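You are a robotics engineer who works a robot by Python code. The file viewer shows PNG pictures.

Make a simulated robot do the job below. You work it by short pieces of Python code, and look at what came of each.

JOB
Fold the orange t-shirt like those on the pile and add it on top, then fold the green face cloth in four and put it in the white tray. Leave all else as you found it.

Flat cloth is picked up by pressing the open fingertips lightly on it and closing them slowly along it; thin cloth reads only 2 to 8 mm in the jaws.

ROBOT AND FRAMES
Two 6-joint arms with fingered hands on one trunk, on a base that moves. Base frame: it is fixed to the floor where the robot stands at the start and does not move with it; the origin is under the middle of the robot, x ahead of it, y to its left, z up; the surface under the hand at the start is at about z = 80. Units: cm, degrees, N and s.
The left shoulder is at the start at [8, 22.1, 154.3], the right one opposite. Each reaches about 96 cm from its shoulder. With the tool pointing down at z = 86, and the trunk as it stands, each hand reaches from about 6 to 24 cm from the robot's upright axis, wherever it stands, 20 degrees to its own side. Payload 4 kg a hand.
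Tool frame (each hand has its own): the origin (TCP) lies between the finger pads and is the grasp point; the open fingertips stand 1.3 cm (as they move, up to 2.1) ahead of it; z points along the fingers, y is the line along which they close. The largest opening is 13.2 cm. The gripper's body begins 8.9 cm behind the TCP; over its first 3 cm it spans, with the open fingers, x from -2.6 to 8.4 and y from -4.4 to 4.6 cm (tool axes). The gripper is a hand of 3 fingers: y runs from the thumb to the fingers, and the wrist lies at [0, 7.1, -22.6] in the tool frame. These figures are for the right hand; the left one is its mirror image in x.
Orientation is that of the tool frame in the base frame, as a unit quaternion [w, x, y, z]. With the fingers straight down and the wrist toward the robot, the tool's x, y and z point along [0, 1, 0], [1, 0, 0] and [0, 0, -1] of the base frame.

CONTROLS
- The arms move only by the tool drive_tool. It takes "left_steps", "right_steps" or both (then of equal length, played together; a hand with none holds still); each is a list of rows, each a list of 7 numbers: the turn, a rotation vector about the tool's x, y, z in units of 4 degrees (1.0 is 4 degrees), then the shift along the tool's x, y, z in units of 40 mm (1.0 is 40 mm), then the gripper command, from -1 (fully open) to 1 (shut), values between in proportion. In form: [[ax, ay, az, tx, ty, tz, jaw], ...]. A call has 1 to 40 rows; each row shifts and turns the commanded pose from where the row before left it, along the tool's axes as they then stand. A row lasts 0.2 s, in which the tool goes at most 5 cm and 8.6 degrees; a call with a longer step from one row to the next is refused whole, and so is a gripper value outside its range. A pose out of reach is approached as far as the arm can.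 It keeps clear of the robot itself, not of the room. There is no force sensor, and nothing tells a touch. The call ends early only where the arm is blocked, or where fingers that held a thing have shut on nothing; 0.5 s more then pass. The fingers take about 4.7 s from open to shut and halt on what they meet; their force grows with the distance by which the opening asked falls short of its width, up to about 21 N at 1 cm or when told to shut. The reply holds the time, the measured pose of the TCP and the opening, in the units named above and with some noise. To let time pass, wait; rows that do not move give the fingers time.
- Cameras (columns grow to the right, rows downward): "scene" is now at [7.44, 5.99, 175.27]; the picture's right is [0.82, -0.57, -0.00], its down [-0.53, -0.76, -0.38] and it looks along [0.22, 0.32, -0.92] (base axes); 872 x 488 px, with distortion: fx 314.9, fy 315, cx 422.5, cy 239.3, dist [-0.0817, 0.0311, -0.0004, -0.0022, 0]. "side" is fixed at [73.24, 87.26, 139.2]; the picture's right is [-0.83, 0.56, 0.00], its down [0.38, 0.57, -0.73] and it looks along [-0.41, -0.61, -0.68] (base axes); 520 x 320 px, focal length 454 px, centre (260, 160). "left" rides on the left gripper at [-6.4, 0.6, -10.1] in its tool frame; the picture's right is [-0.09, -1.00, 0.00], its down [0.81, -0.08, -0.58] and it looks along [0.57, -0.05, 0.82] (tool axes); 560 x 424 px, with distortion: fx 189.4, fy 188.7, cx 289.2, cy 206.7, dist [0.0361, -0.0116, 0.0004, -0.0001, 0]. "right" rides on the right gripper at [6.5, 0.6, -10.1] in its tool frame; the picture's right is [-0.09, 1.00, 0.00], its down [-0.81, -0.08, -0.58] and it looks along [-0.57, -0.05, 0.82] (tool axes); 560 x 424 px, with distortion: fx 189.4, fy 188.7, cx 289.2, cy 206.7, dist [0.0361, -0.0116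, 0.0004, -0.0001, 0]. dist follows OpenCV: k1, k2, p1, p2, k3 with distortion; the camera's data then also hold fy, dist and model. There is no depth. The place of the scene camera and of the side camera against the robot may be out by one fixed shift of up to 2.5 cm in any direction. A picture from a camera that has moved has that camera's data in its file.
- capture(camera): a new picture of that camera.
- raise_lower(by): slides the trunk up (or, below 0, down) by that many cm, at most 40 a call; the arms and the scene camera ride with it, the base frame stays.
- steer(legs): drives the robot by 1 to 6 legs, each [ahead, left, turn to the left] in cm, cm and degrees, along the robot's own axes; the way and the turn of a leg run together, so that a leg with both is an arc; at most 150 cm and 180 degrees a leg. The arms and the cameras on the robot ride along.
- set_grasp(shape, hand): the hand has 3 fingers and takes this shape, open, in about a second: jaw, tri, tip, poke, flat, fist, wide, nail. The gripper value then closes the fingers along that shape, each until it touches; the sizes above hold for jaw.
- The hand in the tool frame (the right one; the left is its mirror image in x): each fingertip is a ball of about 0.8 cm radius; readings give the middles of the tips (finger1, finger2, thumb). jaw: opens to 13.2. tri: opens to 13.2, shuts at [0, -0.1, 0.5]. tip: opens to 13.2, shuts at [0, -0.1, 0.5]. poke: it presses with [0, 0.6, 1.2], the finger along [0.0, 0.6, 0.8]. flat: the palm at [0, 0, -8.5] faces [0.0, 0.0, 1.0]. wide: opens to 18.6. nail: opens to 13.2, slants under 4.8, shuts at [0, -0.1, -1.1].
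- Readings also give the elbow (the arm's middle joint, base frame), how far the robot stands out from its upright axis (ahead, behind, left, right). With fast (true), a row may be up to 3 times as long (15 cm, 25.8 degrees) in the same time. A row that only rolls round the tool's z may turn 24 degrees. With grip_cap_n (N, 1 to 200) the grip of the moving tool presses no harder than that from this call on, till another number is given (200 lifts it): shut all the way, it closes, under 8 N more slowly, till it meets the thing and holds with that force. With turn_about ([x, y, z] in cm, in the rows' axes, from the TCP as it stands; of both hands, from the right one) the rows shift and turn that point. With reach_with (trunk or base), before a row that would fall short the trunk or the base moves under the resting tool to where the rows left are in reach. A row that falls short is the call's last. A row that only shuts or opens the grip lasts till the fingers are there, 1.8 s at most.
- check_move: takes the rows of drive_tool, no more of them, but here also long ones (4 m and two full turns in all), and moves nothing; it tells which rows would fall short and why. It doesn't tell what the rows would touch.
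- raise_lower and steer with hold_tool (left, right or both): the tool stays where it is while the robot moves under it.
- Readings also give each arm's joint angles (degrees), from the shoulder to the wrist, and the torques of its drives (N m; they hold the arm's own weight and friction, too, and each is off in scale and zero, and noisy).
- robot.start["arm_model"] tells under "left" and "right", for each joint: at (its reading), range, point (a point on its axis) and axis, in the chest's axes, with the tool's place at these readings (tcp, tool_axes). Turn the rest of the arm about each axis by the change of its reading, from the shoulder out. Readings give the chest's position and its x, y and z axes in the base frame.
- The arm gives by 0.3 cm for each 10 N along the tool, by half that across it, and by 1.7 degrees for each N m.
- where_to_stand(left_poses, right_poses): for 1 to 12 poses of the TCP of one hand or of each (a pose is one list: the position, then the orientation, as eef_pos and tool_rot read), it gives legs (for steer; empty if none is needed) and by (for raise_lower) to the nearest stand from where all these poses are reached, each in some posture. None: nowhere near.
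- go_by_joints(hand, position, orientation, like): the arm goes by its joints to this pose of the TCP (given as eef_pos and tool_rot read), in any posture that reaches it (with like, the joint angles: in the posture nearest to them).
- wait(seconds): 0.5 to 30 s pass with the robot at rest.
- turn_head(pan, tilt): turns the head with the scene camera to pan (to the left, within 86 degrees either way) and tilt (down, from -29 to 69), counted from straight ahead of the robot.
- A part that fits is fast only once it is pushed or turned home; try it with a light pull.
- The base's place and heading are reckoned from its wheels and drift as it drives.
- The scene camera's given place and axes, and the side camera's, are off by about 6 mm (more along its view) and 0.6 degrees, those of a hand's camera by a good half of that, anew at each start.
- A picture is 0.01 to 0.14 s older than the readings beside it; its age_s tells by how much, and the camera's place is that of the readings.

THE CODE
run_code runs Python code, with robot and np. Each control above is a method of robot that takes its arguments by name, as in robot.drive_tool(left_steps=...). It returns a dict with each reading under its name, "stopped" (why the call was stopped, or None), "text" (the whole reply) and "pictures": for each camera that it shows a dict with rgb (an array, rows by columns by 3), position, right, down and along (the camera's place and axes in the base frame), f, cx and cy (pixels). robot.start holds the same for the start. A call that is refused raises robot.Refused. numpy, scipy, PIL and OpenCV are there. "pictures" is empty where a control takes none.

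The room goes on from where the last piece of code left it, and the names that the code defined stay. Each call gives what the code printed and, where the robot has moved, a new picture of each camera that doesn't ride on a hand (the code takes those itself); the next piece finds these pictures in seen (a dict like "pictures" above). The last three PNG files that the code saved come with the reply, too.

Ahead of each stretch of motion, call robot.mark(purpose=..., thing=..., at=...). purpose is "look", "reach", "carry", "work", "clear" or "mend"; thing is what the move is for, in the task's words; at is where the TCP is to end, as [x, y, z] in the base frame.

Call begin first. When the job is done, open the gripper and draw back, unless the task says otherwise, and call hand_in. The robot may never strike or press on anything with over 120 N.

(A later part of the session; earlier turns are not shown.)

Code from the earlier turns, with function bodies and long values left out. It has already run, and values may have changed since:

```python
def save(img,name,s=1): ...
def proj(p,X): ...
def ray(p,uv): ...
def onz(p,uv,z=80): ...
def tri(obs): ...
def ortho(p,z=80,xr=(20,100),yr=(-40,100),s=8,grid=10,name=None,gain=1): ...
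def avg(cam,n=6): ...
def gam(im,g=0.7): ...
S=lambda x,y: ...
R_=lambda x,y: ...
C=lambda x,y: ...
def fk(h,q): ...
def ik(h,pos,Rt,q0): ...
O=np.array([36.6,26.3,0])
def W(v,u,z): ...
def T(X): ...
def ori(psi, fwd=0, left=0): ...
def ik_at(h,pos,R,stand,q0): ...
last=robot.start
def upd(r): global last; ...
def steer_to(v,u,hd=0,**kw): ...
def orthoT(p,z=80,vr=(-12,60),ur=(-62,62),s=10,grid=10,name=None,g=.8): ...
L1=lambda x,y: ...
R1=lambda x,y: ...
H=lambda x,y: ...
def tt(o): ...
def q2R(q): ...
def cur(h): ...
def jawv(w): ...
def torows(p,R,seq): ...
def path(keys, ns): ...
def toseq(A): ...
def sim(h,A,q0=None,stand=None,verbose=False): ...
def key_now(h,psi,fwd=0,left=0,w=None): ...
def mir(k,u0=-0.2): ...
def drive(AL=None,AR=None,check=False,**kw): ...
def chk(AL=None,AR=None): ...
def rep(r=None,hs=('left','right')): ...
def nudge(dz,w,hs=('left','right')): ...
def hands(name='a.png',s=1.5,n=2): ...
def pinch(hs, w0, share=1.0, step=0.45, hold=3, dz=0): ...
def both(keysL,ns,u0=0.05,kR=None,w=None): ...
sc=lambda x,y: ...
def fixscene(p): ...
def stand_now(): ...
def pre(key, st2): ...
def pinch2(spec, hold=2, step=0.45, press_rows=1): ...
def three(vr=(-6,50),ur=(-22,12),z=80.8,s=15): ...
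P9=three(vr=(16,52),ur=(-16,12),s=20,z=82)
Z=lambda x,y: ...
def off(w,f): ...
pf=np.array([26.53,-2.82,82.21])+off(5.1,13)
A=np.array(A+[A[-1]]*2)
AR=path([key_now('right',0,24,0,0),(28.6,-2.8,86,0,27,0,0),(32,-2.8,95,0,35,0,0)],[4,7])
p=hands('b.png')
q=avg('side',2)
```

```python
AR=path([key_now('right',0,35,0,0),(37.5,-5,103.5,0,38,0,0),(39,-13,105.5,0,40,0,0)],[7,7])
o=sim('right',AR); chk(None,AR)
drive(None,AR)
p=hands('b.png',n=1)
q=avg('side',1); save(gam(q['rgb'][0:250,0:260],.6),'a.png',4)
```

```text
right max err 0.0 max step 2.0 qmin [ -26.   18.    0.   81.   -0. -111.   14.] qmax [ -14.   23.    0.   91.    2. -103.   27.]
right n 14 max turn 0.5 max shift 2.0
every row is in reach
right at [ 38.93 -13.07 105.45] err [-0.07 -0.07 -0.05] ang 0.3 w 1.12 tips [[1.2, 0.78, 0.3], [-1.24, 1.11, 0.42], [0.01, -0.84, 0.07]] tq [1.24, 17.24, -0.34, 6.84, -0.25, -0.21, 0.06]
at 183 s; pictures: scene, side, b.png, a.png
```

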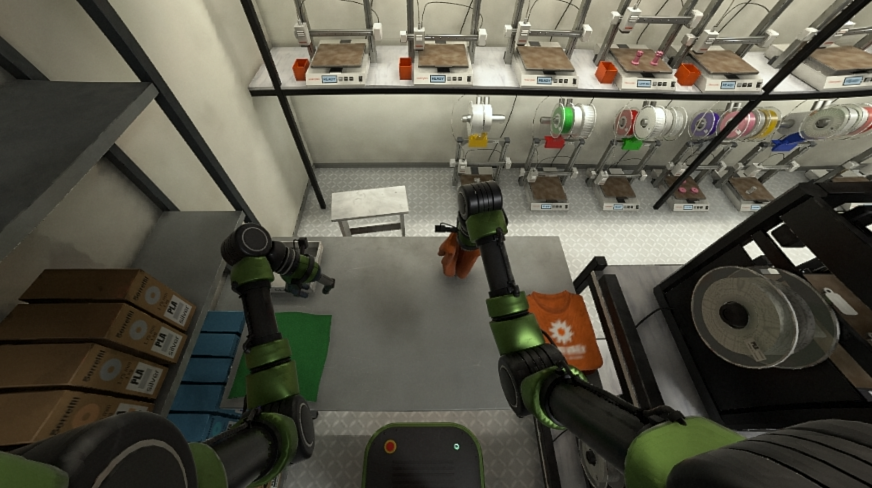

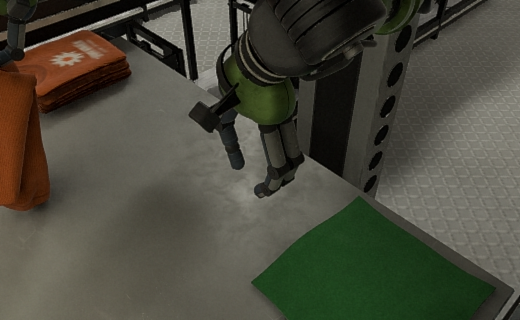

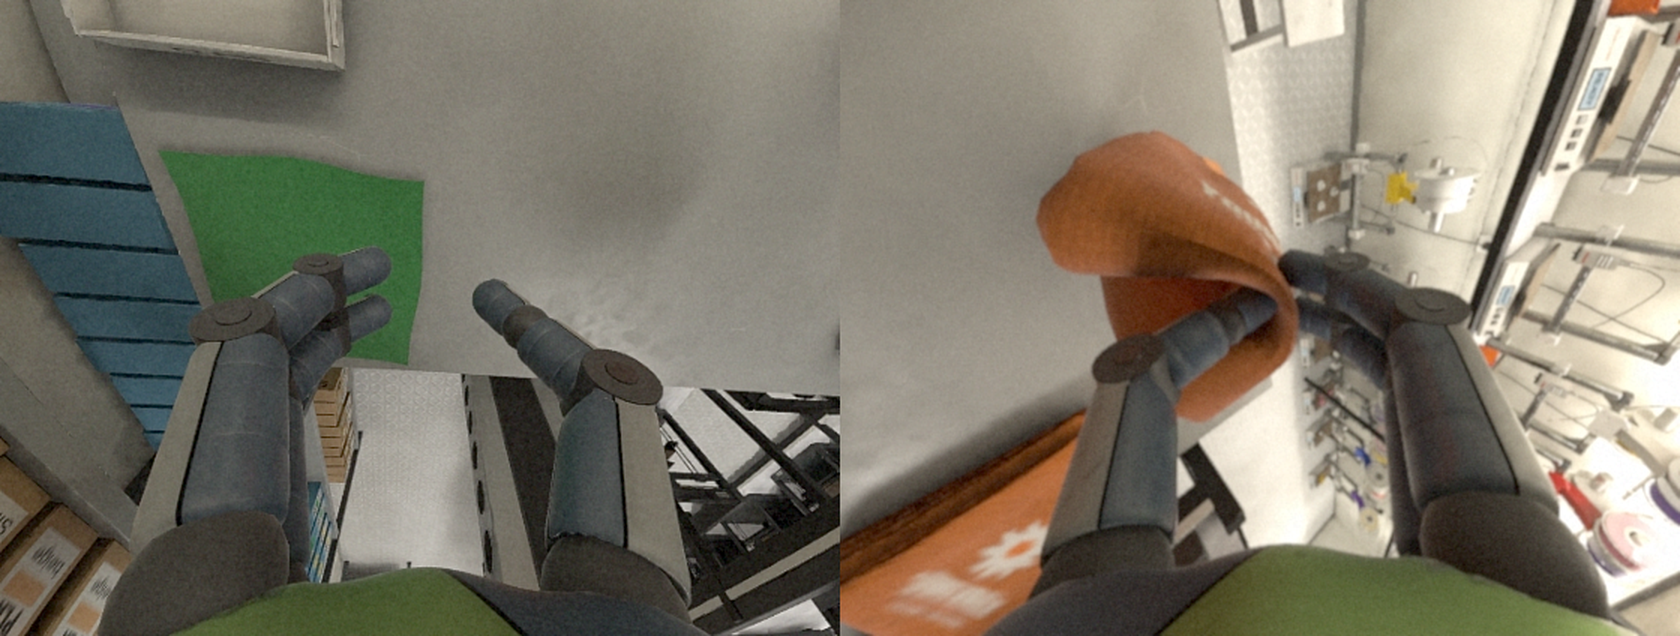

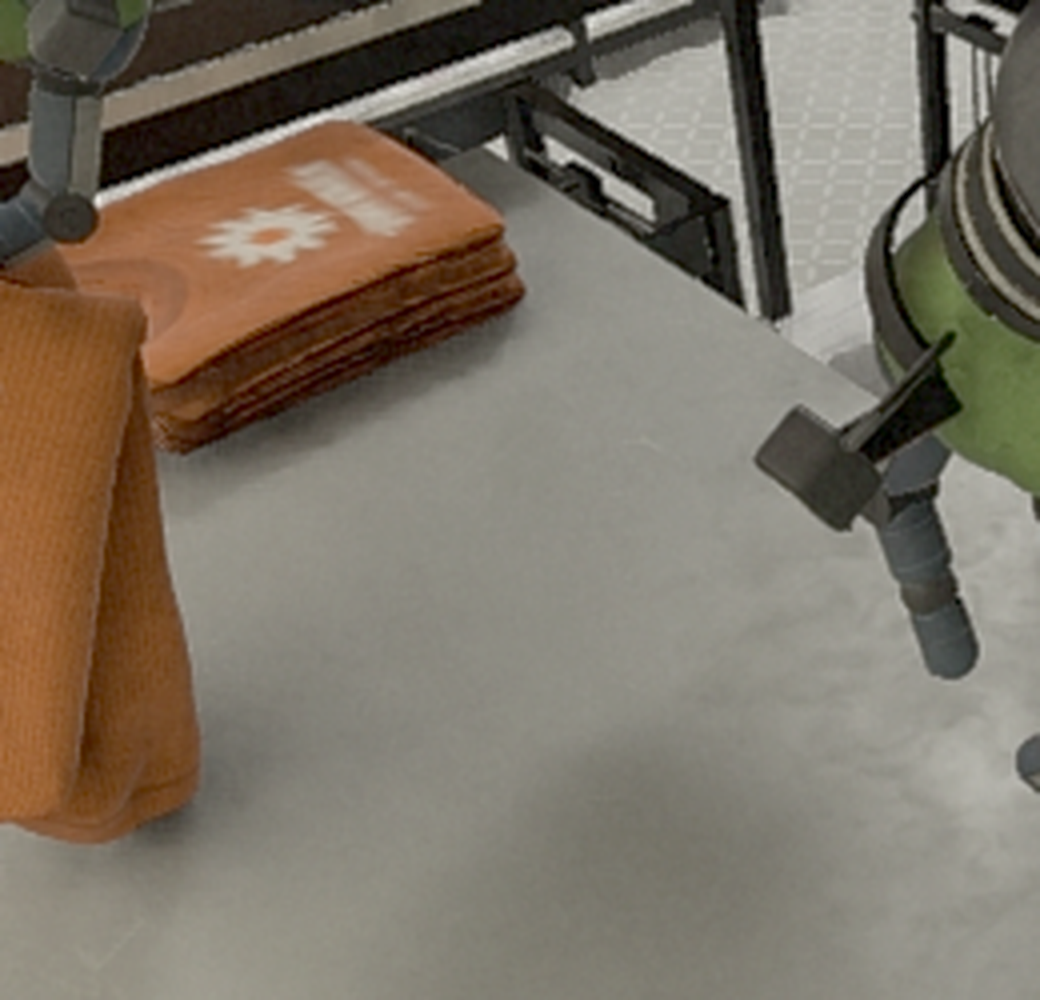

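```python
Q={c:avg(c,3) for c in ['scene','side','right']}
save(gam(Q['scene']['rgb'][205:295,415:515],.6),'a.png',10)
save(gam(Q['right']['rgb'][60:310,110:330],.7),'b.png',4)
Qs=fixscene(Q['scene'])
print('top L corner',tt([(Q['right'],[135,140]),(Q['side'],[35.5,77])]))
for uv in [(49,197),(25,210),(5,205)]:
    d=ray(Q['side'],uv)[0]; o=Q['side']['position']; 
    print(uv,[T(o+(z-o[2])/d[2]*d).round(1).tolist() for z in (80,82,84,86)])
```

```text
top L corner (array([ 32.35,  -8.08, 103.89]), [0.74, 0.74])
(49, 197) [[36.3, -10.6, 80.0], [36.6, -8.4, 82.0], [37.0, -6.2, 84.0], [37.3, -4.1, 86.0]]
(25, 210) [[40.6, -10.6, 80.0], [40.8, -8.4, 82.0], [41.0, -6.2, 84.0], [41.2, -4.0, 86.0]]
(5, 205) [[42.6, -14.0, 80.0], [42.7, -11.7, 82.0], [42.9, -9.4, 84.0], [43.0, -7.2, 86.0]]
at 183 s; pictures: a.png, b.png
```

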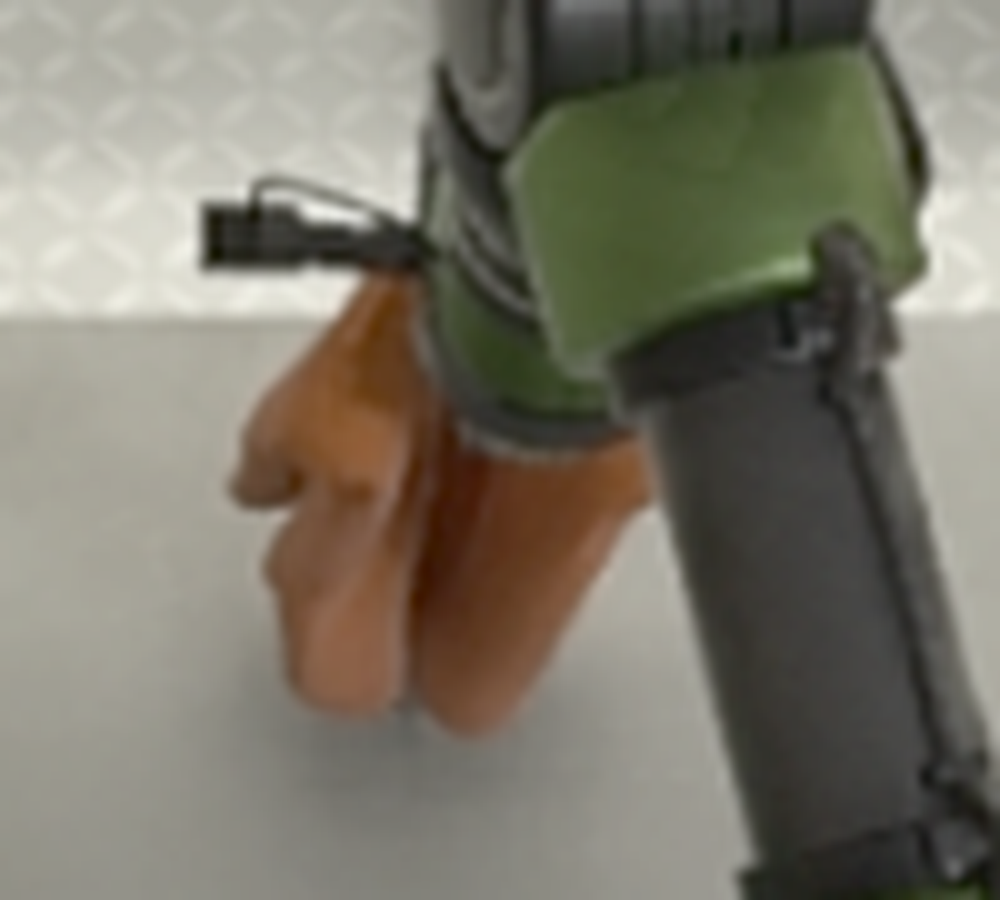

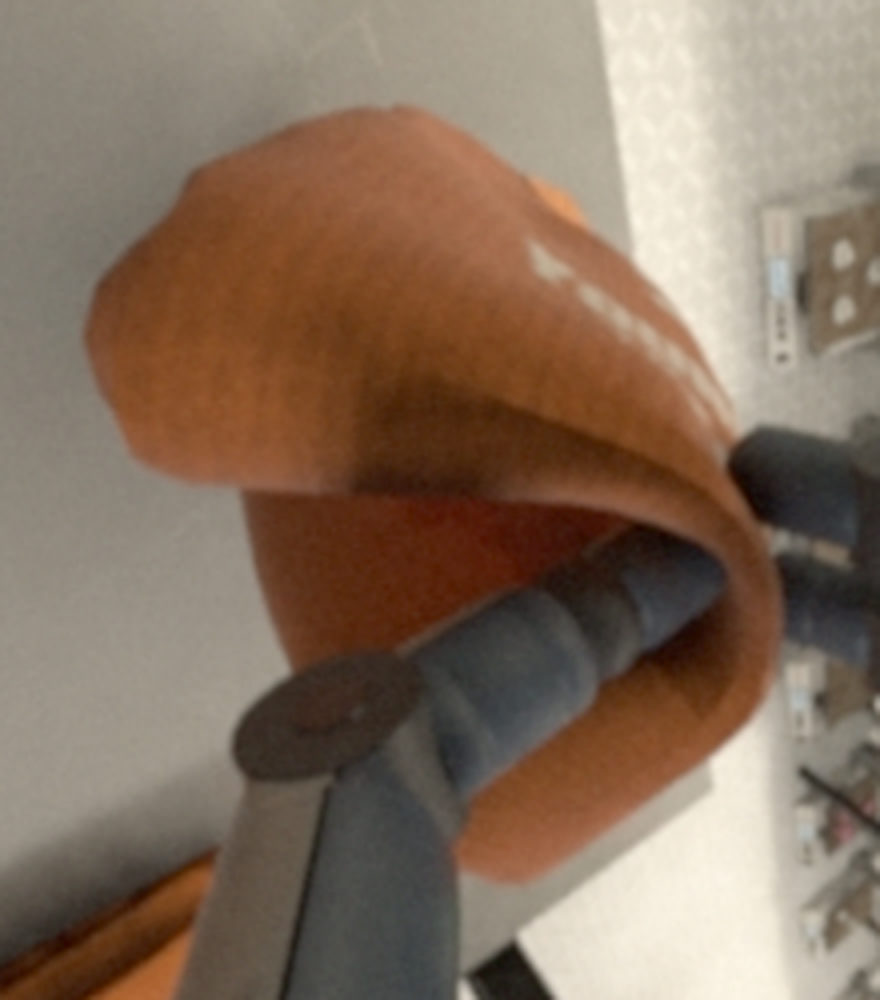

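```python
print('far edge',T(onz(P9['left'],[L1(440,95),L1(600,300)],80)),T(onz(P9['right'],[R1(1250,70),R1(1100,310)],80)))
st=(-23,-11,152.3,0)
k=[(42.5,-22,105.5,0,40,0,0),(52,-33,106,0,47,0,0),(60,-42,106,0,52,0,0)]
o=sim('right',np.array(k,float),q0=last['right_joint angles'],stand=st,verbose=True)
st=(-23,-11,136.3,0)
k=[(60,-42,90,0,52,0,0),(60,-42,86,0,52,0,0),(54,-42,83.6,0,46,0,0),(46,-42,83,0,42,0,0),(40,-42,84.5,0,40,0,0),(33,-42,89.5,0,42,0,0),(22,-42.3,89.5,0,46,0,0),(14,-42.6,89,0,46,0,0),(8.5,-43,88,0,45,0,0)]
o=sim('right',np.array(k,float),q0=o[-1][0],stand=st,verbose=True)
```

```text
far edge [[ 54.53  10.97  80.  ]
 [ 54.52 -11.14  80.  ]] [[ 56.35 -16.21  80.  ]
 [ 54.69   7.71  80.  ]]
[ 42.5 -22.  105.5   0.   40.    0.    0. ] [ -13.   21.    0.   90.   -0. -111.   13.] 0.0 elb [  1. -29. 119.] wr [ 33. -22. 127.]
[ 52. -33. 106.   0.  47.   0.   0.] [ -0.  29.   0.  75.  -0. -98.   0.] 0.0 elb [  6. -33. 121.] wr [ 40. -33. 127.]
[ 60. -42. 106.   0.  52.   0.   0.] [  8.  43.   0.  50.   2. -81.  -8.] 0.0 elb [ 13. -37. 127.] wr [ 47. -42. 125.]
right max err 0.0 max step 25.0 qmin [ -13.   21.    0.   50.   -0. -111.   -8.] qmax [  8.  43.   0.  90.   2. -81.  13.]
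[ 60. -42.  90.   0.  52.   0.   0.] [  8.  43.   0.  50.   2. -81.  -8.] 0.0 elb [ 13. -37. 111.] wr [ 47. -42. 109.]
[ 60. -42.  86.   0.  52.   0.   0.] [  8.  44.   0.  41.   2. -73.  -8.] 0.0 elb [ 13. -37. 112.] wr [ 47. -42. 105.]
[ 54.  -42.   83.6   0.   46.    0.    0. ] [  9.  35.   0.  56.   1. -85.  -9.] 0.0 elb [  9. -37. 108.] wr [ 43. -42. 104.]
[ 46. -42.  83.   0.  42.   0.   0.] [ 10.  22.   0.  76.   0. -97. -10.] 0.0 elb [  2. -36. 103.] wr [ 36. -42. 104.]
[ 40.  -42.   84.5   0.   40.    0.    0. ] [  11.   15.    0.   91.   -0. -105.  -11.] 0.0 elb [ -2. -36. 101.] wr [ 31. -42. 106.]
[ 33.  -42.   89.5   0.   42.    0.    0. ] [  13.    5.    0.  111.    0. -114.  -13.] 0.0 elb [ -8. -35.  99.] wr [ 23. -42. 111.]
[ 22.  -42.3  89.5   0.   46.    0.    0. ] [  19.  -13.    0.  129.    2. -110.  -18.] 0.0 elb [-20. -32.  99.] wr [ 11. -42. 110.]
[ 14.  -42.6  89.    0.   46.    0.    0. ] [  27.  -26.    0.  137.    3. -106.  -26.] 0.0 elb [-27. -27. 101.] wr [  3. -43. 110.]
[  8.5 -43.   88.    0.   45.    0.    0. ] [  37.  -34.    0.  140.    3. -102.  -36.] 0.0 elb [-30. -23. 103.] wr [ -2. -43. 109.]
right max err 0.0 max step 20.4 qmin [   8.  -34.    0.   41.   -0. -114.  -36.] qmax [ 37.  44.   0. 140.   3. -73.  -8.]
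at 183 s; pictures: none, as the robot has not moved
```

```python
robot.mark(purpose='mend',thing='orange t-shirt',at=W(60,-41.8,86).tolist())
steer_to(-23,-11); rep()
AR=path([key_now('right',0,40,0,0),(51,-32,106,0,46,0,0),(60,-41.8,105,0,52,0,0)],[8,9])
sim('right',AR); chk(None,AR)
drive(None,AR)
Q={c:avg(c,1) for c in ['scene','right']}
save(gam(Q['right']['rgb'],.7),'b.png',2)
```

```text
stand [-22.81 -11.26   0.  ] 0.10000000000000142
l [ 25.68  17.15 101.69] w 3.39 tipz [0.64 0.53 0.44] tipy [ 2.53  2.5  -2.69] tq [ 0.46 11.22  0.65  5.51  0.5   0.09 -0.06]
r [ 42.47 -21.8  105.5 ] w 1.09 tipz [0.3  0.42 0.07] tipy [ 0.78  1.11 -0.84] tq [ 1.35 18.38 -0.32  6.56 -0.23 -0.13  0.09]
right max err 0.0 max step 4.3 qmin [ -12.   21.    0.   50.   -0. -110.   -8.] qmax [  8.  42.   0.  90.   2. -80.  12.]
right n 17 max turn 0.8 max shift 1.7
every row is in reach
right at [ 59.99 -42.03 104.85] err [-0.01 -0.23 -0.15] ang 0.4 w 1.09 tips [[1.2, 0.78, 0.3], [-1.24, 1.11, 0.42], [0.01, -0.84, 0.07]] tq [0.91, 24.72, -0.31, 6.78, -0.08, 0.07, 0.13]
at 191 s; pictures: scene, side, b.png
```

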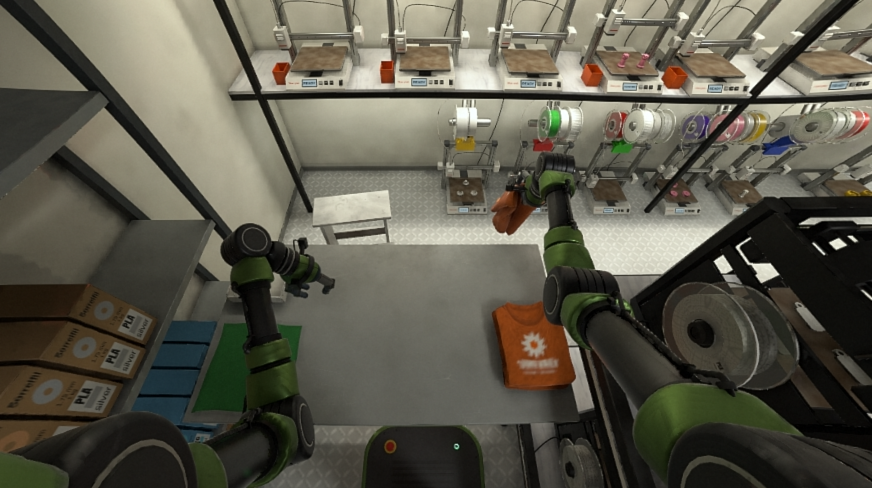

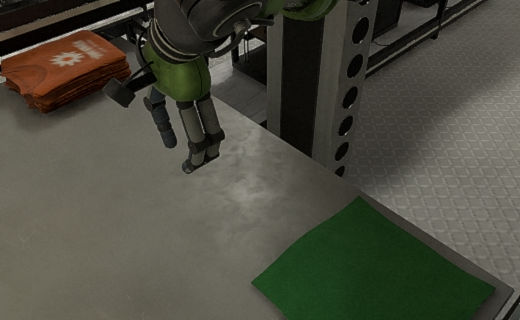

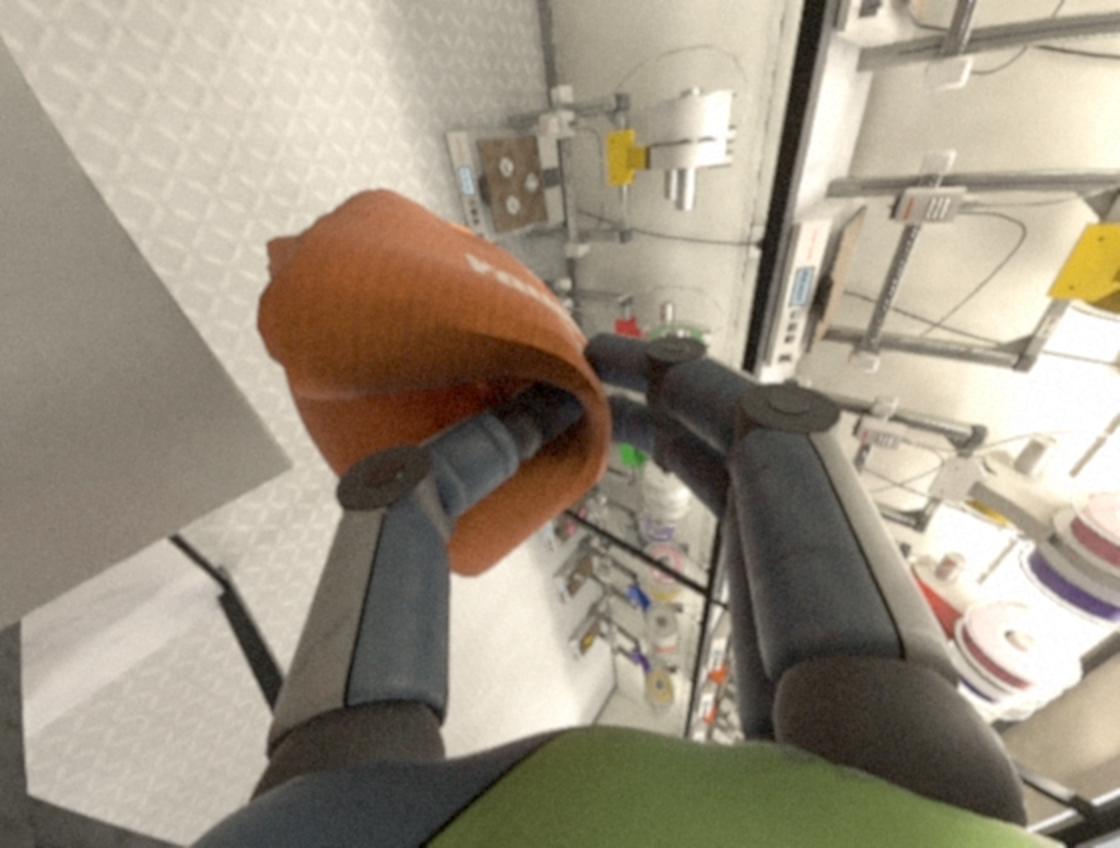

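```python
print('corner',T(onz(Q['right'],[H(291,467)],80)))
upd(robot.raise_lower(by=-14)); rep()
AR=path([key_now('right',0,52,0,0),(58.5,-41.8,86.5,0,45,0,0)],[5])
sim('right',AR); chk(None,AR)
drive(None,AR)
def lookR():
    Q={c:avg(c,2) for c in ['scene','right']}
    save(gam(Q['right']['rgb'],.7),'b.png',2)
    uv=proj(Q['scene'],cur('right')[0]).astype(int)
    save(gam(Q['scene']['rgb'][max(uv[1]-70,0):uv[1]+60,uv[0]-70:uv[0]+60],.65),'a.png',7); return Q
Q=lookR()
```

```text
corner [[ 54.71 -53.26  80.  ]]
l [25.73 16.93 87.77] w 3.39 tipz [0.64 0.53 0.44] tipy [ 2.53  2.5  -2.69] tq [ 1.03 10.94  0.78  5.74  0.52  0.02 -0.07]
r [ 59.98 -41.98  90.99] w 1.09 tipz [0.3  0.42 0.07] tipy [ 0.78  1.11 -0.84] tq [ 0.99 23.99 -0.06  6.86 -0.06  0.    0.1 ]
right max err 0.0 max step 3.5 qmin [  7.  42.   0.  39.   1. -81.  -8.] qmax [  8.  45.   0.  49.   1. -80.  -7.]
right n 5 max turn 1.4 max shift 0.9
every row is in reach
right at [ 58.53 -41.81  86.42] err [ 0.03 -0.01 -0.08] ang 0.3 w 1.09 tips [[1.2, 0.78, 0.3], [-1.24, 1.11, 0.42], [0.01, -0.84, 0.07]] tq [1.13, 25.23, -0.41, 6.61, -0.11, -0.07, 0.09]
at 198 s; pictures: scene, side, b.png, a.png
```

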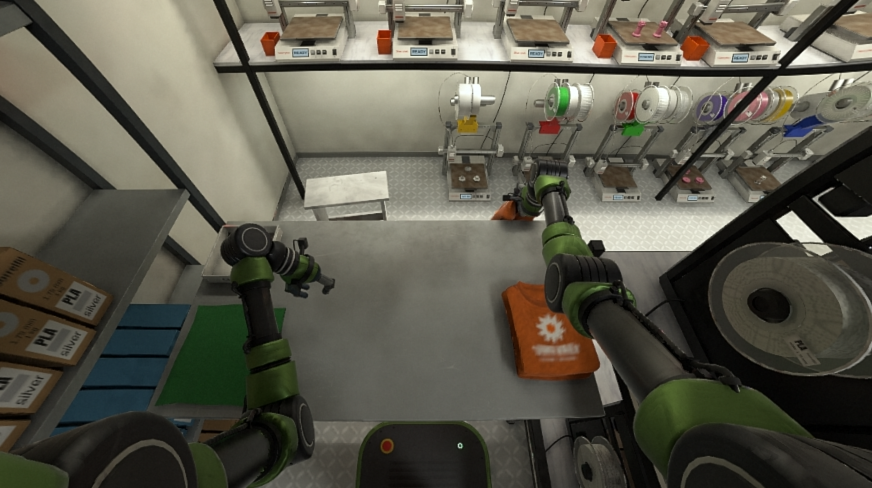

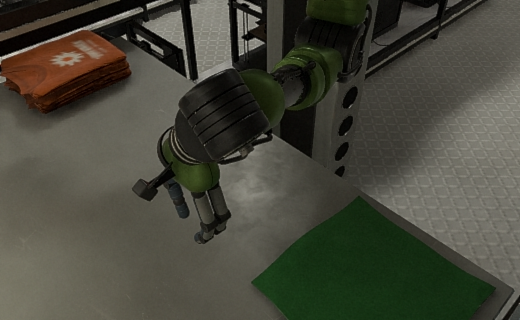

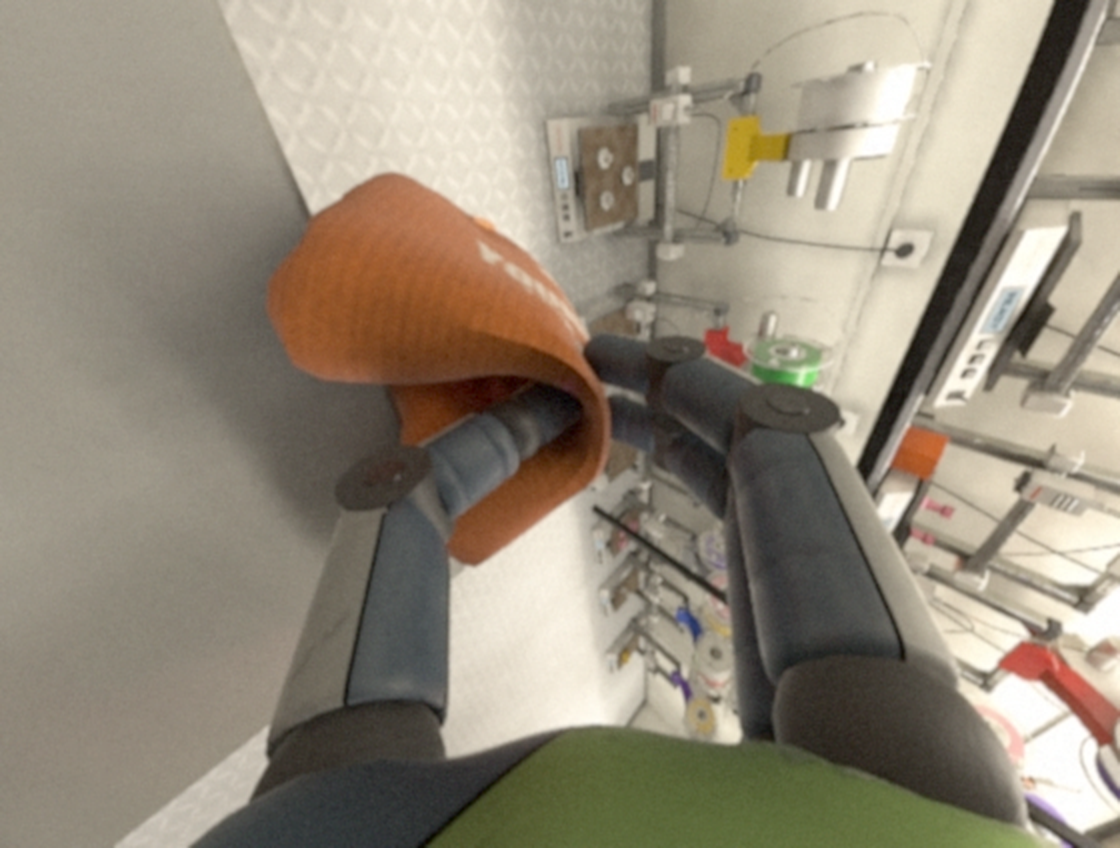

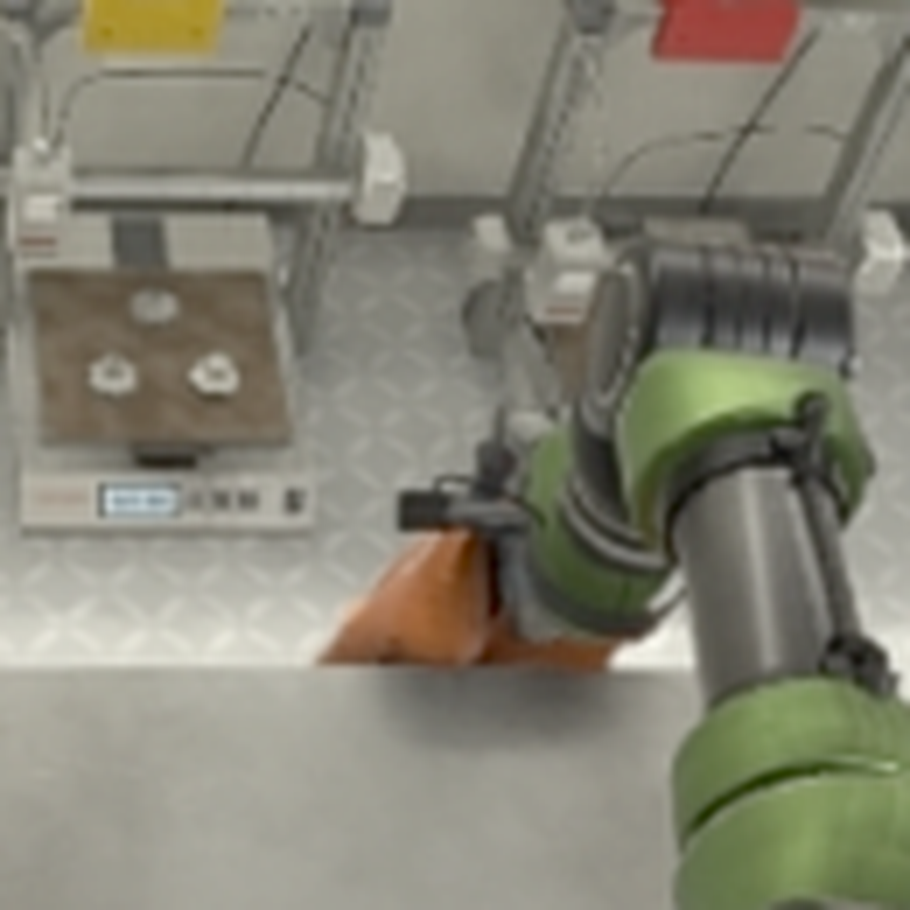

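```python
robot.mark(purpose='mend',thing='orange t-shirt',at=W(49,-41.8,83.5).tolist())
AR=path([key_now('right',0,45,0,0),(54.5,-41.8,85.4,0,38,0,0),(49.5,-41.8,83.6,0,34,0,0)],[6,7])
sim('right',AR); chk(None,AR)
drive(None,AR)
Q=lookR()
```

```text
right max err 0.0 max step 2.0 qmin [  7.  34.   0.  40.  -1. -97.  -8.] qmax [  8.  45.   0.  58.   0. -81.  -7.]
right n 13 max turn 1.7 max shift 0.8
every row is in reach
right at [ 49.47 -41.74  83.69] err [-0.03  0.06  0.09] ang 0.2 w 1.09 tips [[1.2, 0.78, 0.3], [-1.26, 1.01, 0.39], [0.01, -0.84, 0.07]] tq [1.43, 20.08, -0.24, 6.37, -0.16, -0.79, 0.05]
at 202 s; pictures: scene, side, b.png, a.png
```

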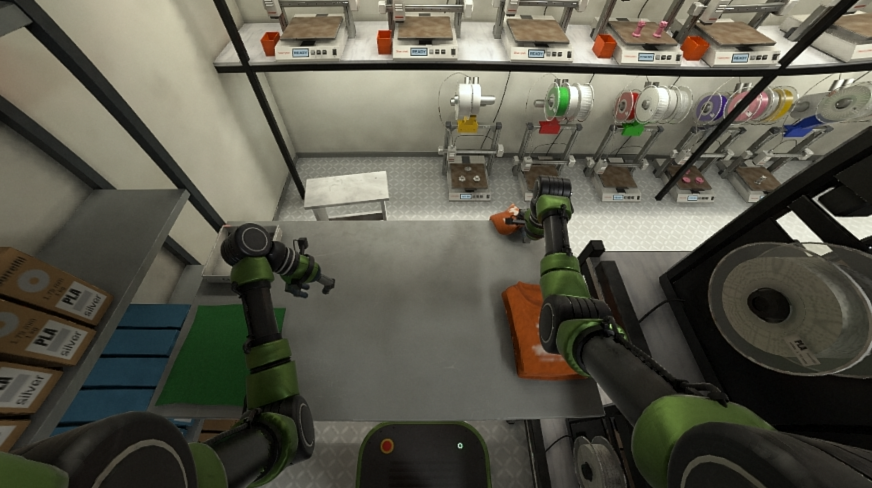

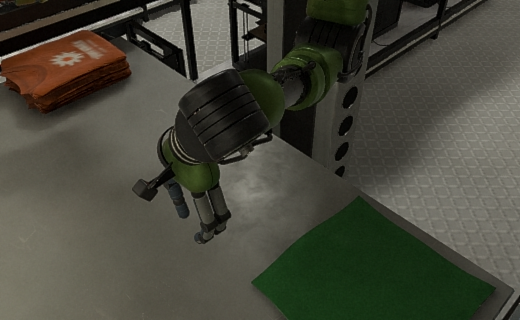

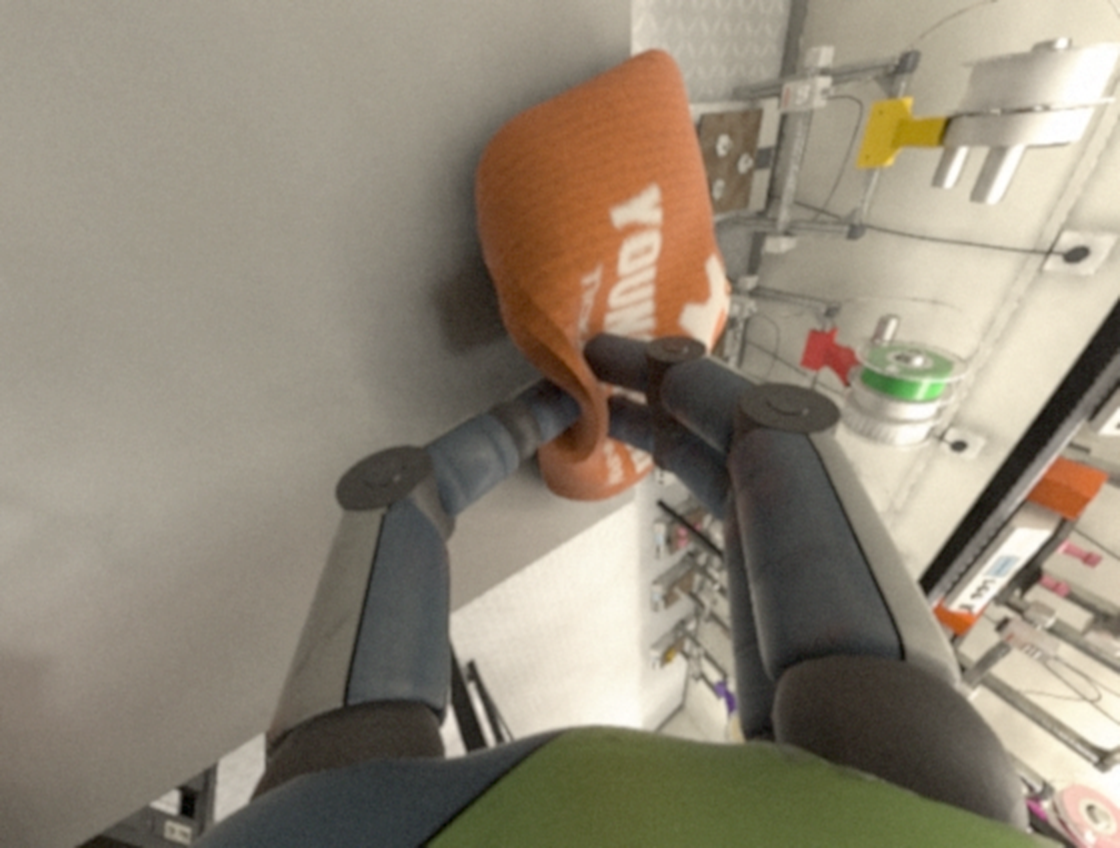

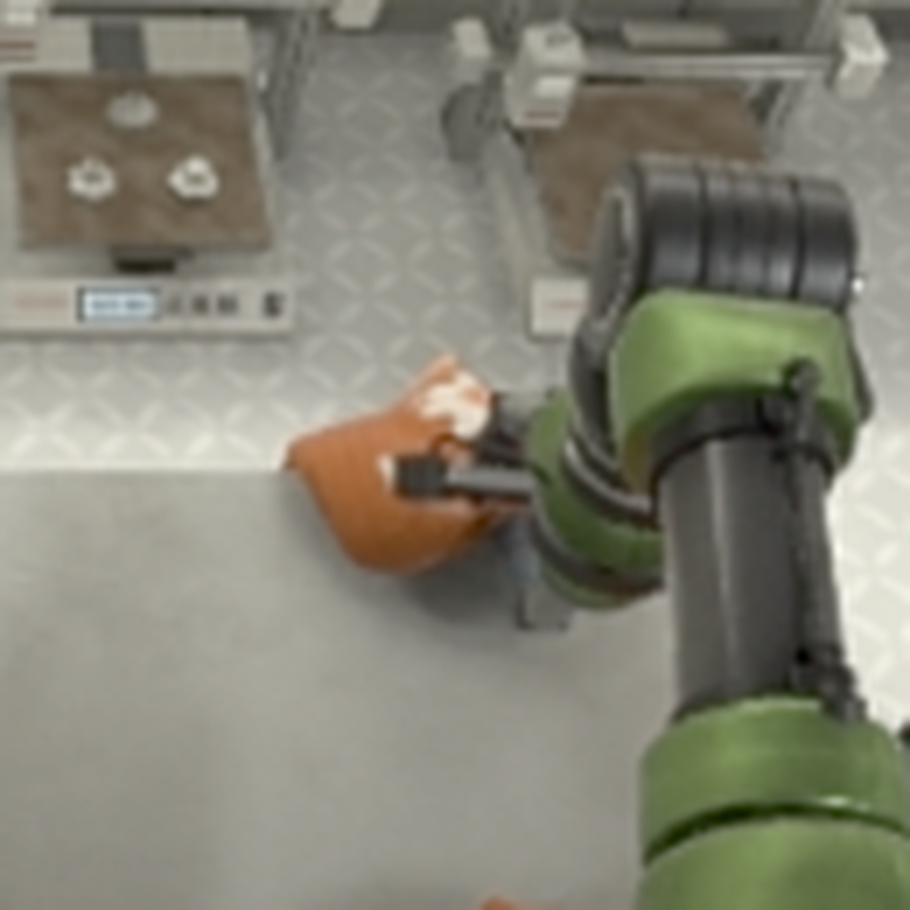

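```python
a=orthoT(Q['right'],z=81.5,vr=(40,66),ur=(-58,-26),s=24,grid=2)
c=orthoT(fixscene(Q['scene']),z=81.5,vr=(40,66),ur=(-58,-26),s=24,grid=2,g=.7)
save(np.hstack([a,c]),'b.png')
Ql=avg('left',2); save(gam(Ql['rgb']),'a.png',2)
save(gam(avg('right',5)['rgb'][10:270,200:390],.8),'c.png',4)
```

```text
at 202 s; pictures: b.png, a.png, c.png
```

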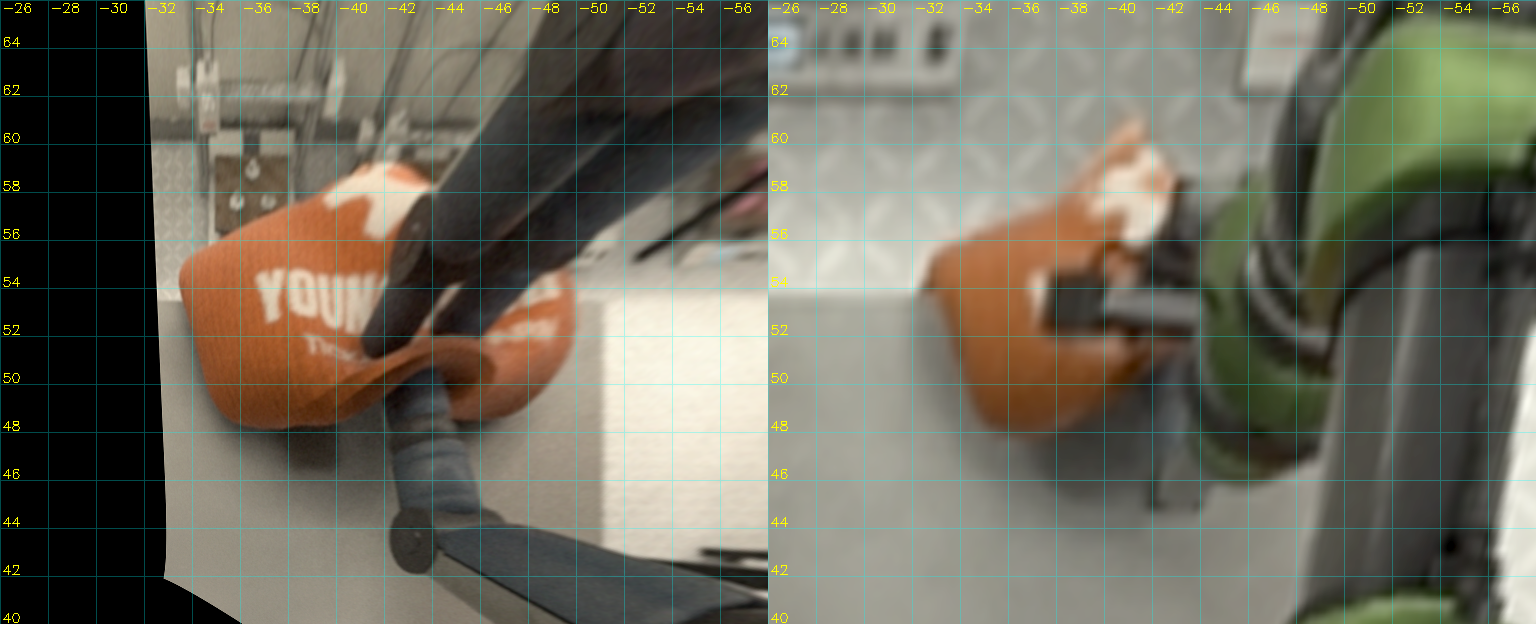

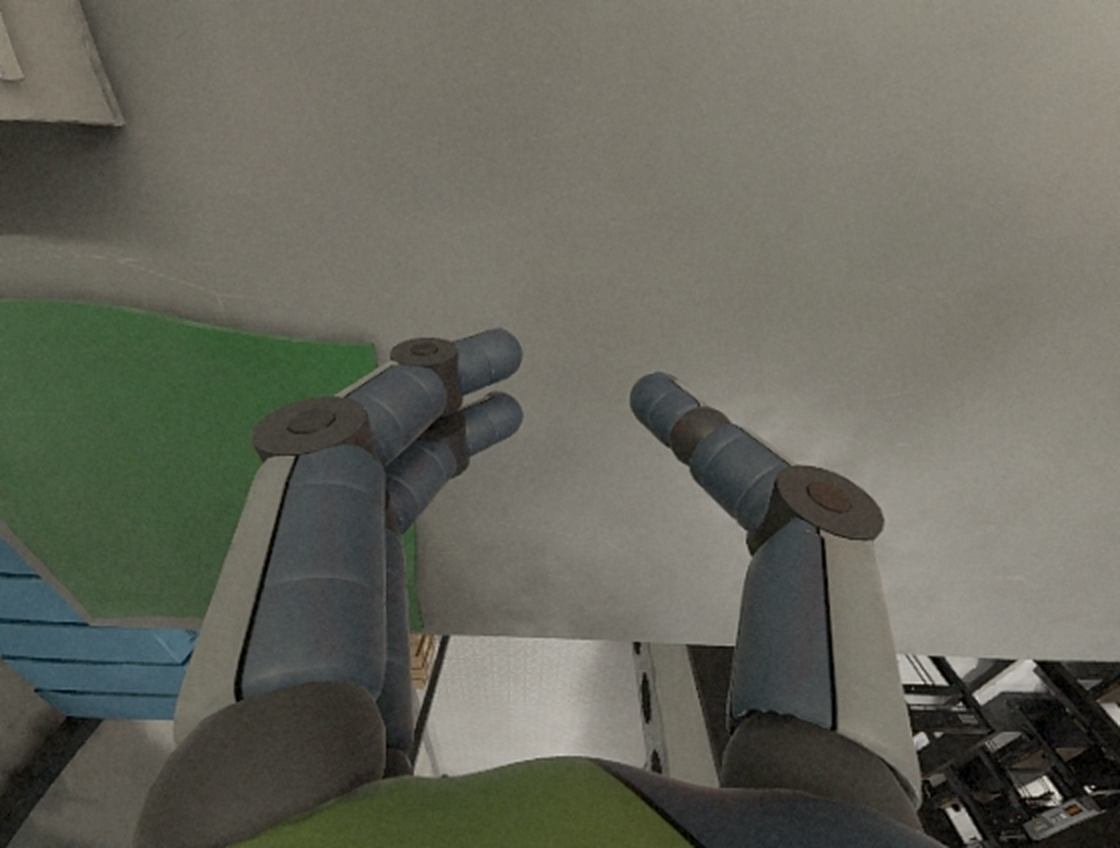

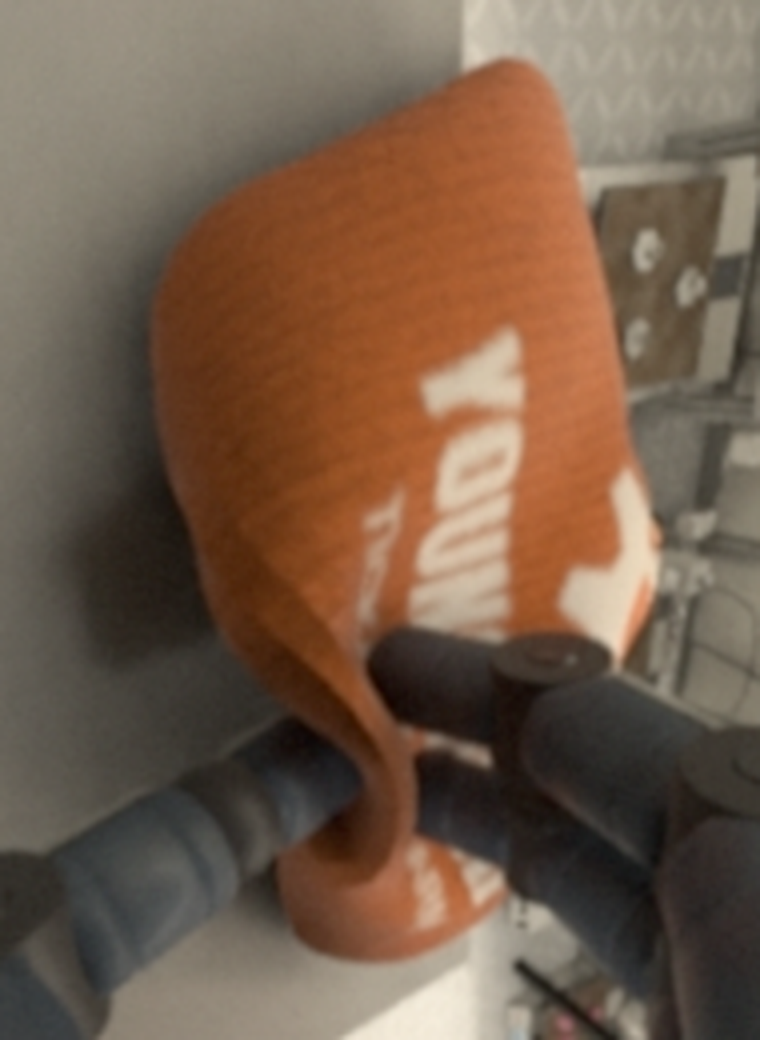

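```python
AR=path([key_now('right',0,34,0,0),(45,-41.8,84.2,0,37,0,0),(40.5,-41.8,86.5,0,42,0,0)],[6,6])
sim('right',AR); chk(None,AR)
drive(None,AR)
Q=lookR()
a=orthoT(Q['right'],z=82,vr=(32,62),ur=(-58,-26),s=24,grid=2)
c=orthoT(fixscene(Q['scene']),z=82,vr=(32,62),ur=(-58,-26),s=24,grid=2,g=.7)
save(np.hstack([a,c]),'c.png')
```

```text
right max err 0.0 max step 2.9 qmin [   8.   13.    0.   61.   -1. -103.  -10.] qmax [ 10.  32.   0.  92.   0. -98.  -8.]
right n 12 max turn 1.0 max shift 0.9
every row is in reach
right at [ 40.47 -41.81  86.53] err [-0.03 -0.01  0.03] ang 0.4 w 1.09 tips [[1.2, 0.78, 0.3], [-1.26, 1.01, 0.39], [0.01, -0.84, 0.07]] tq [0.81, 14.92, -0.24, 6.86, -0.11, -0.37, 0.08]
at 205 s; pictures: scene, side, b.png, a.png, c.png
```

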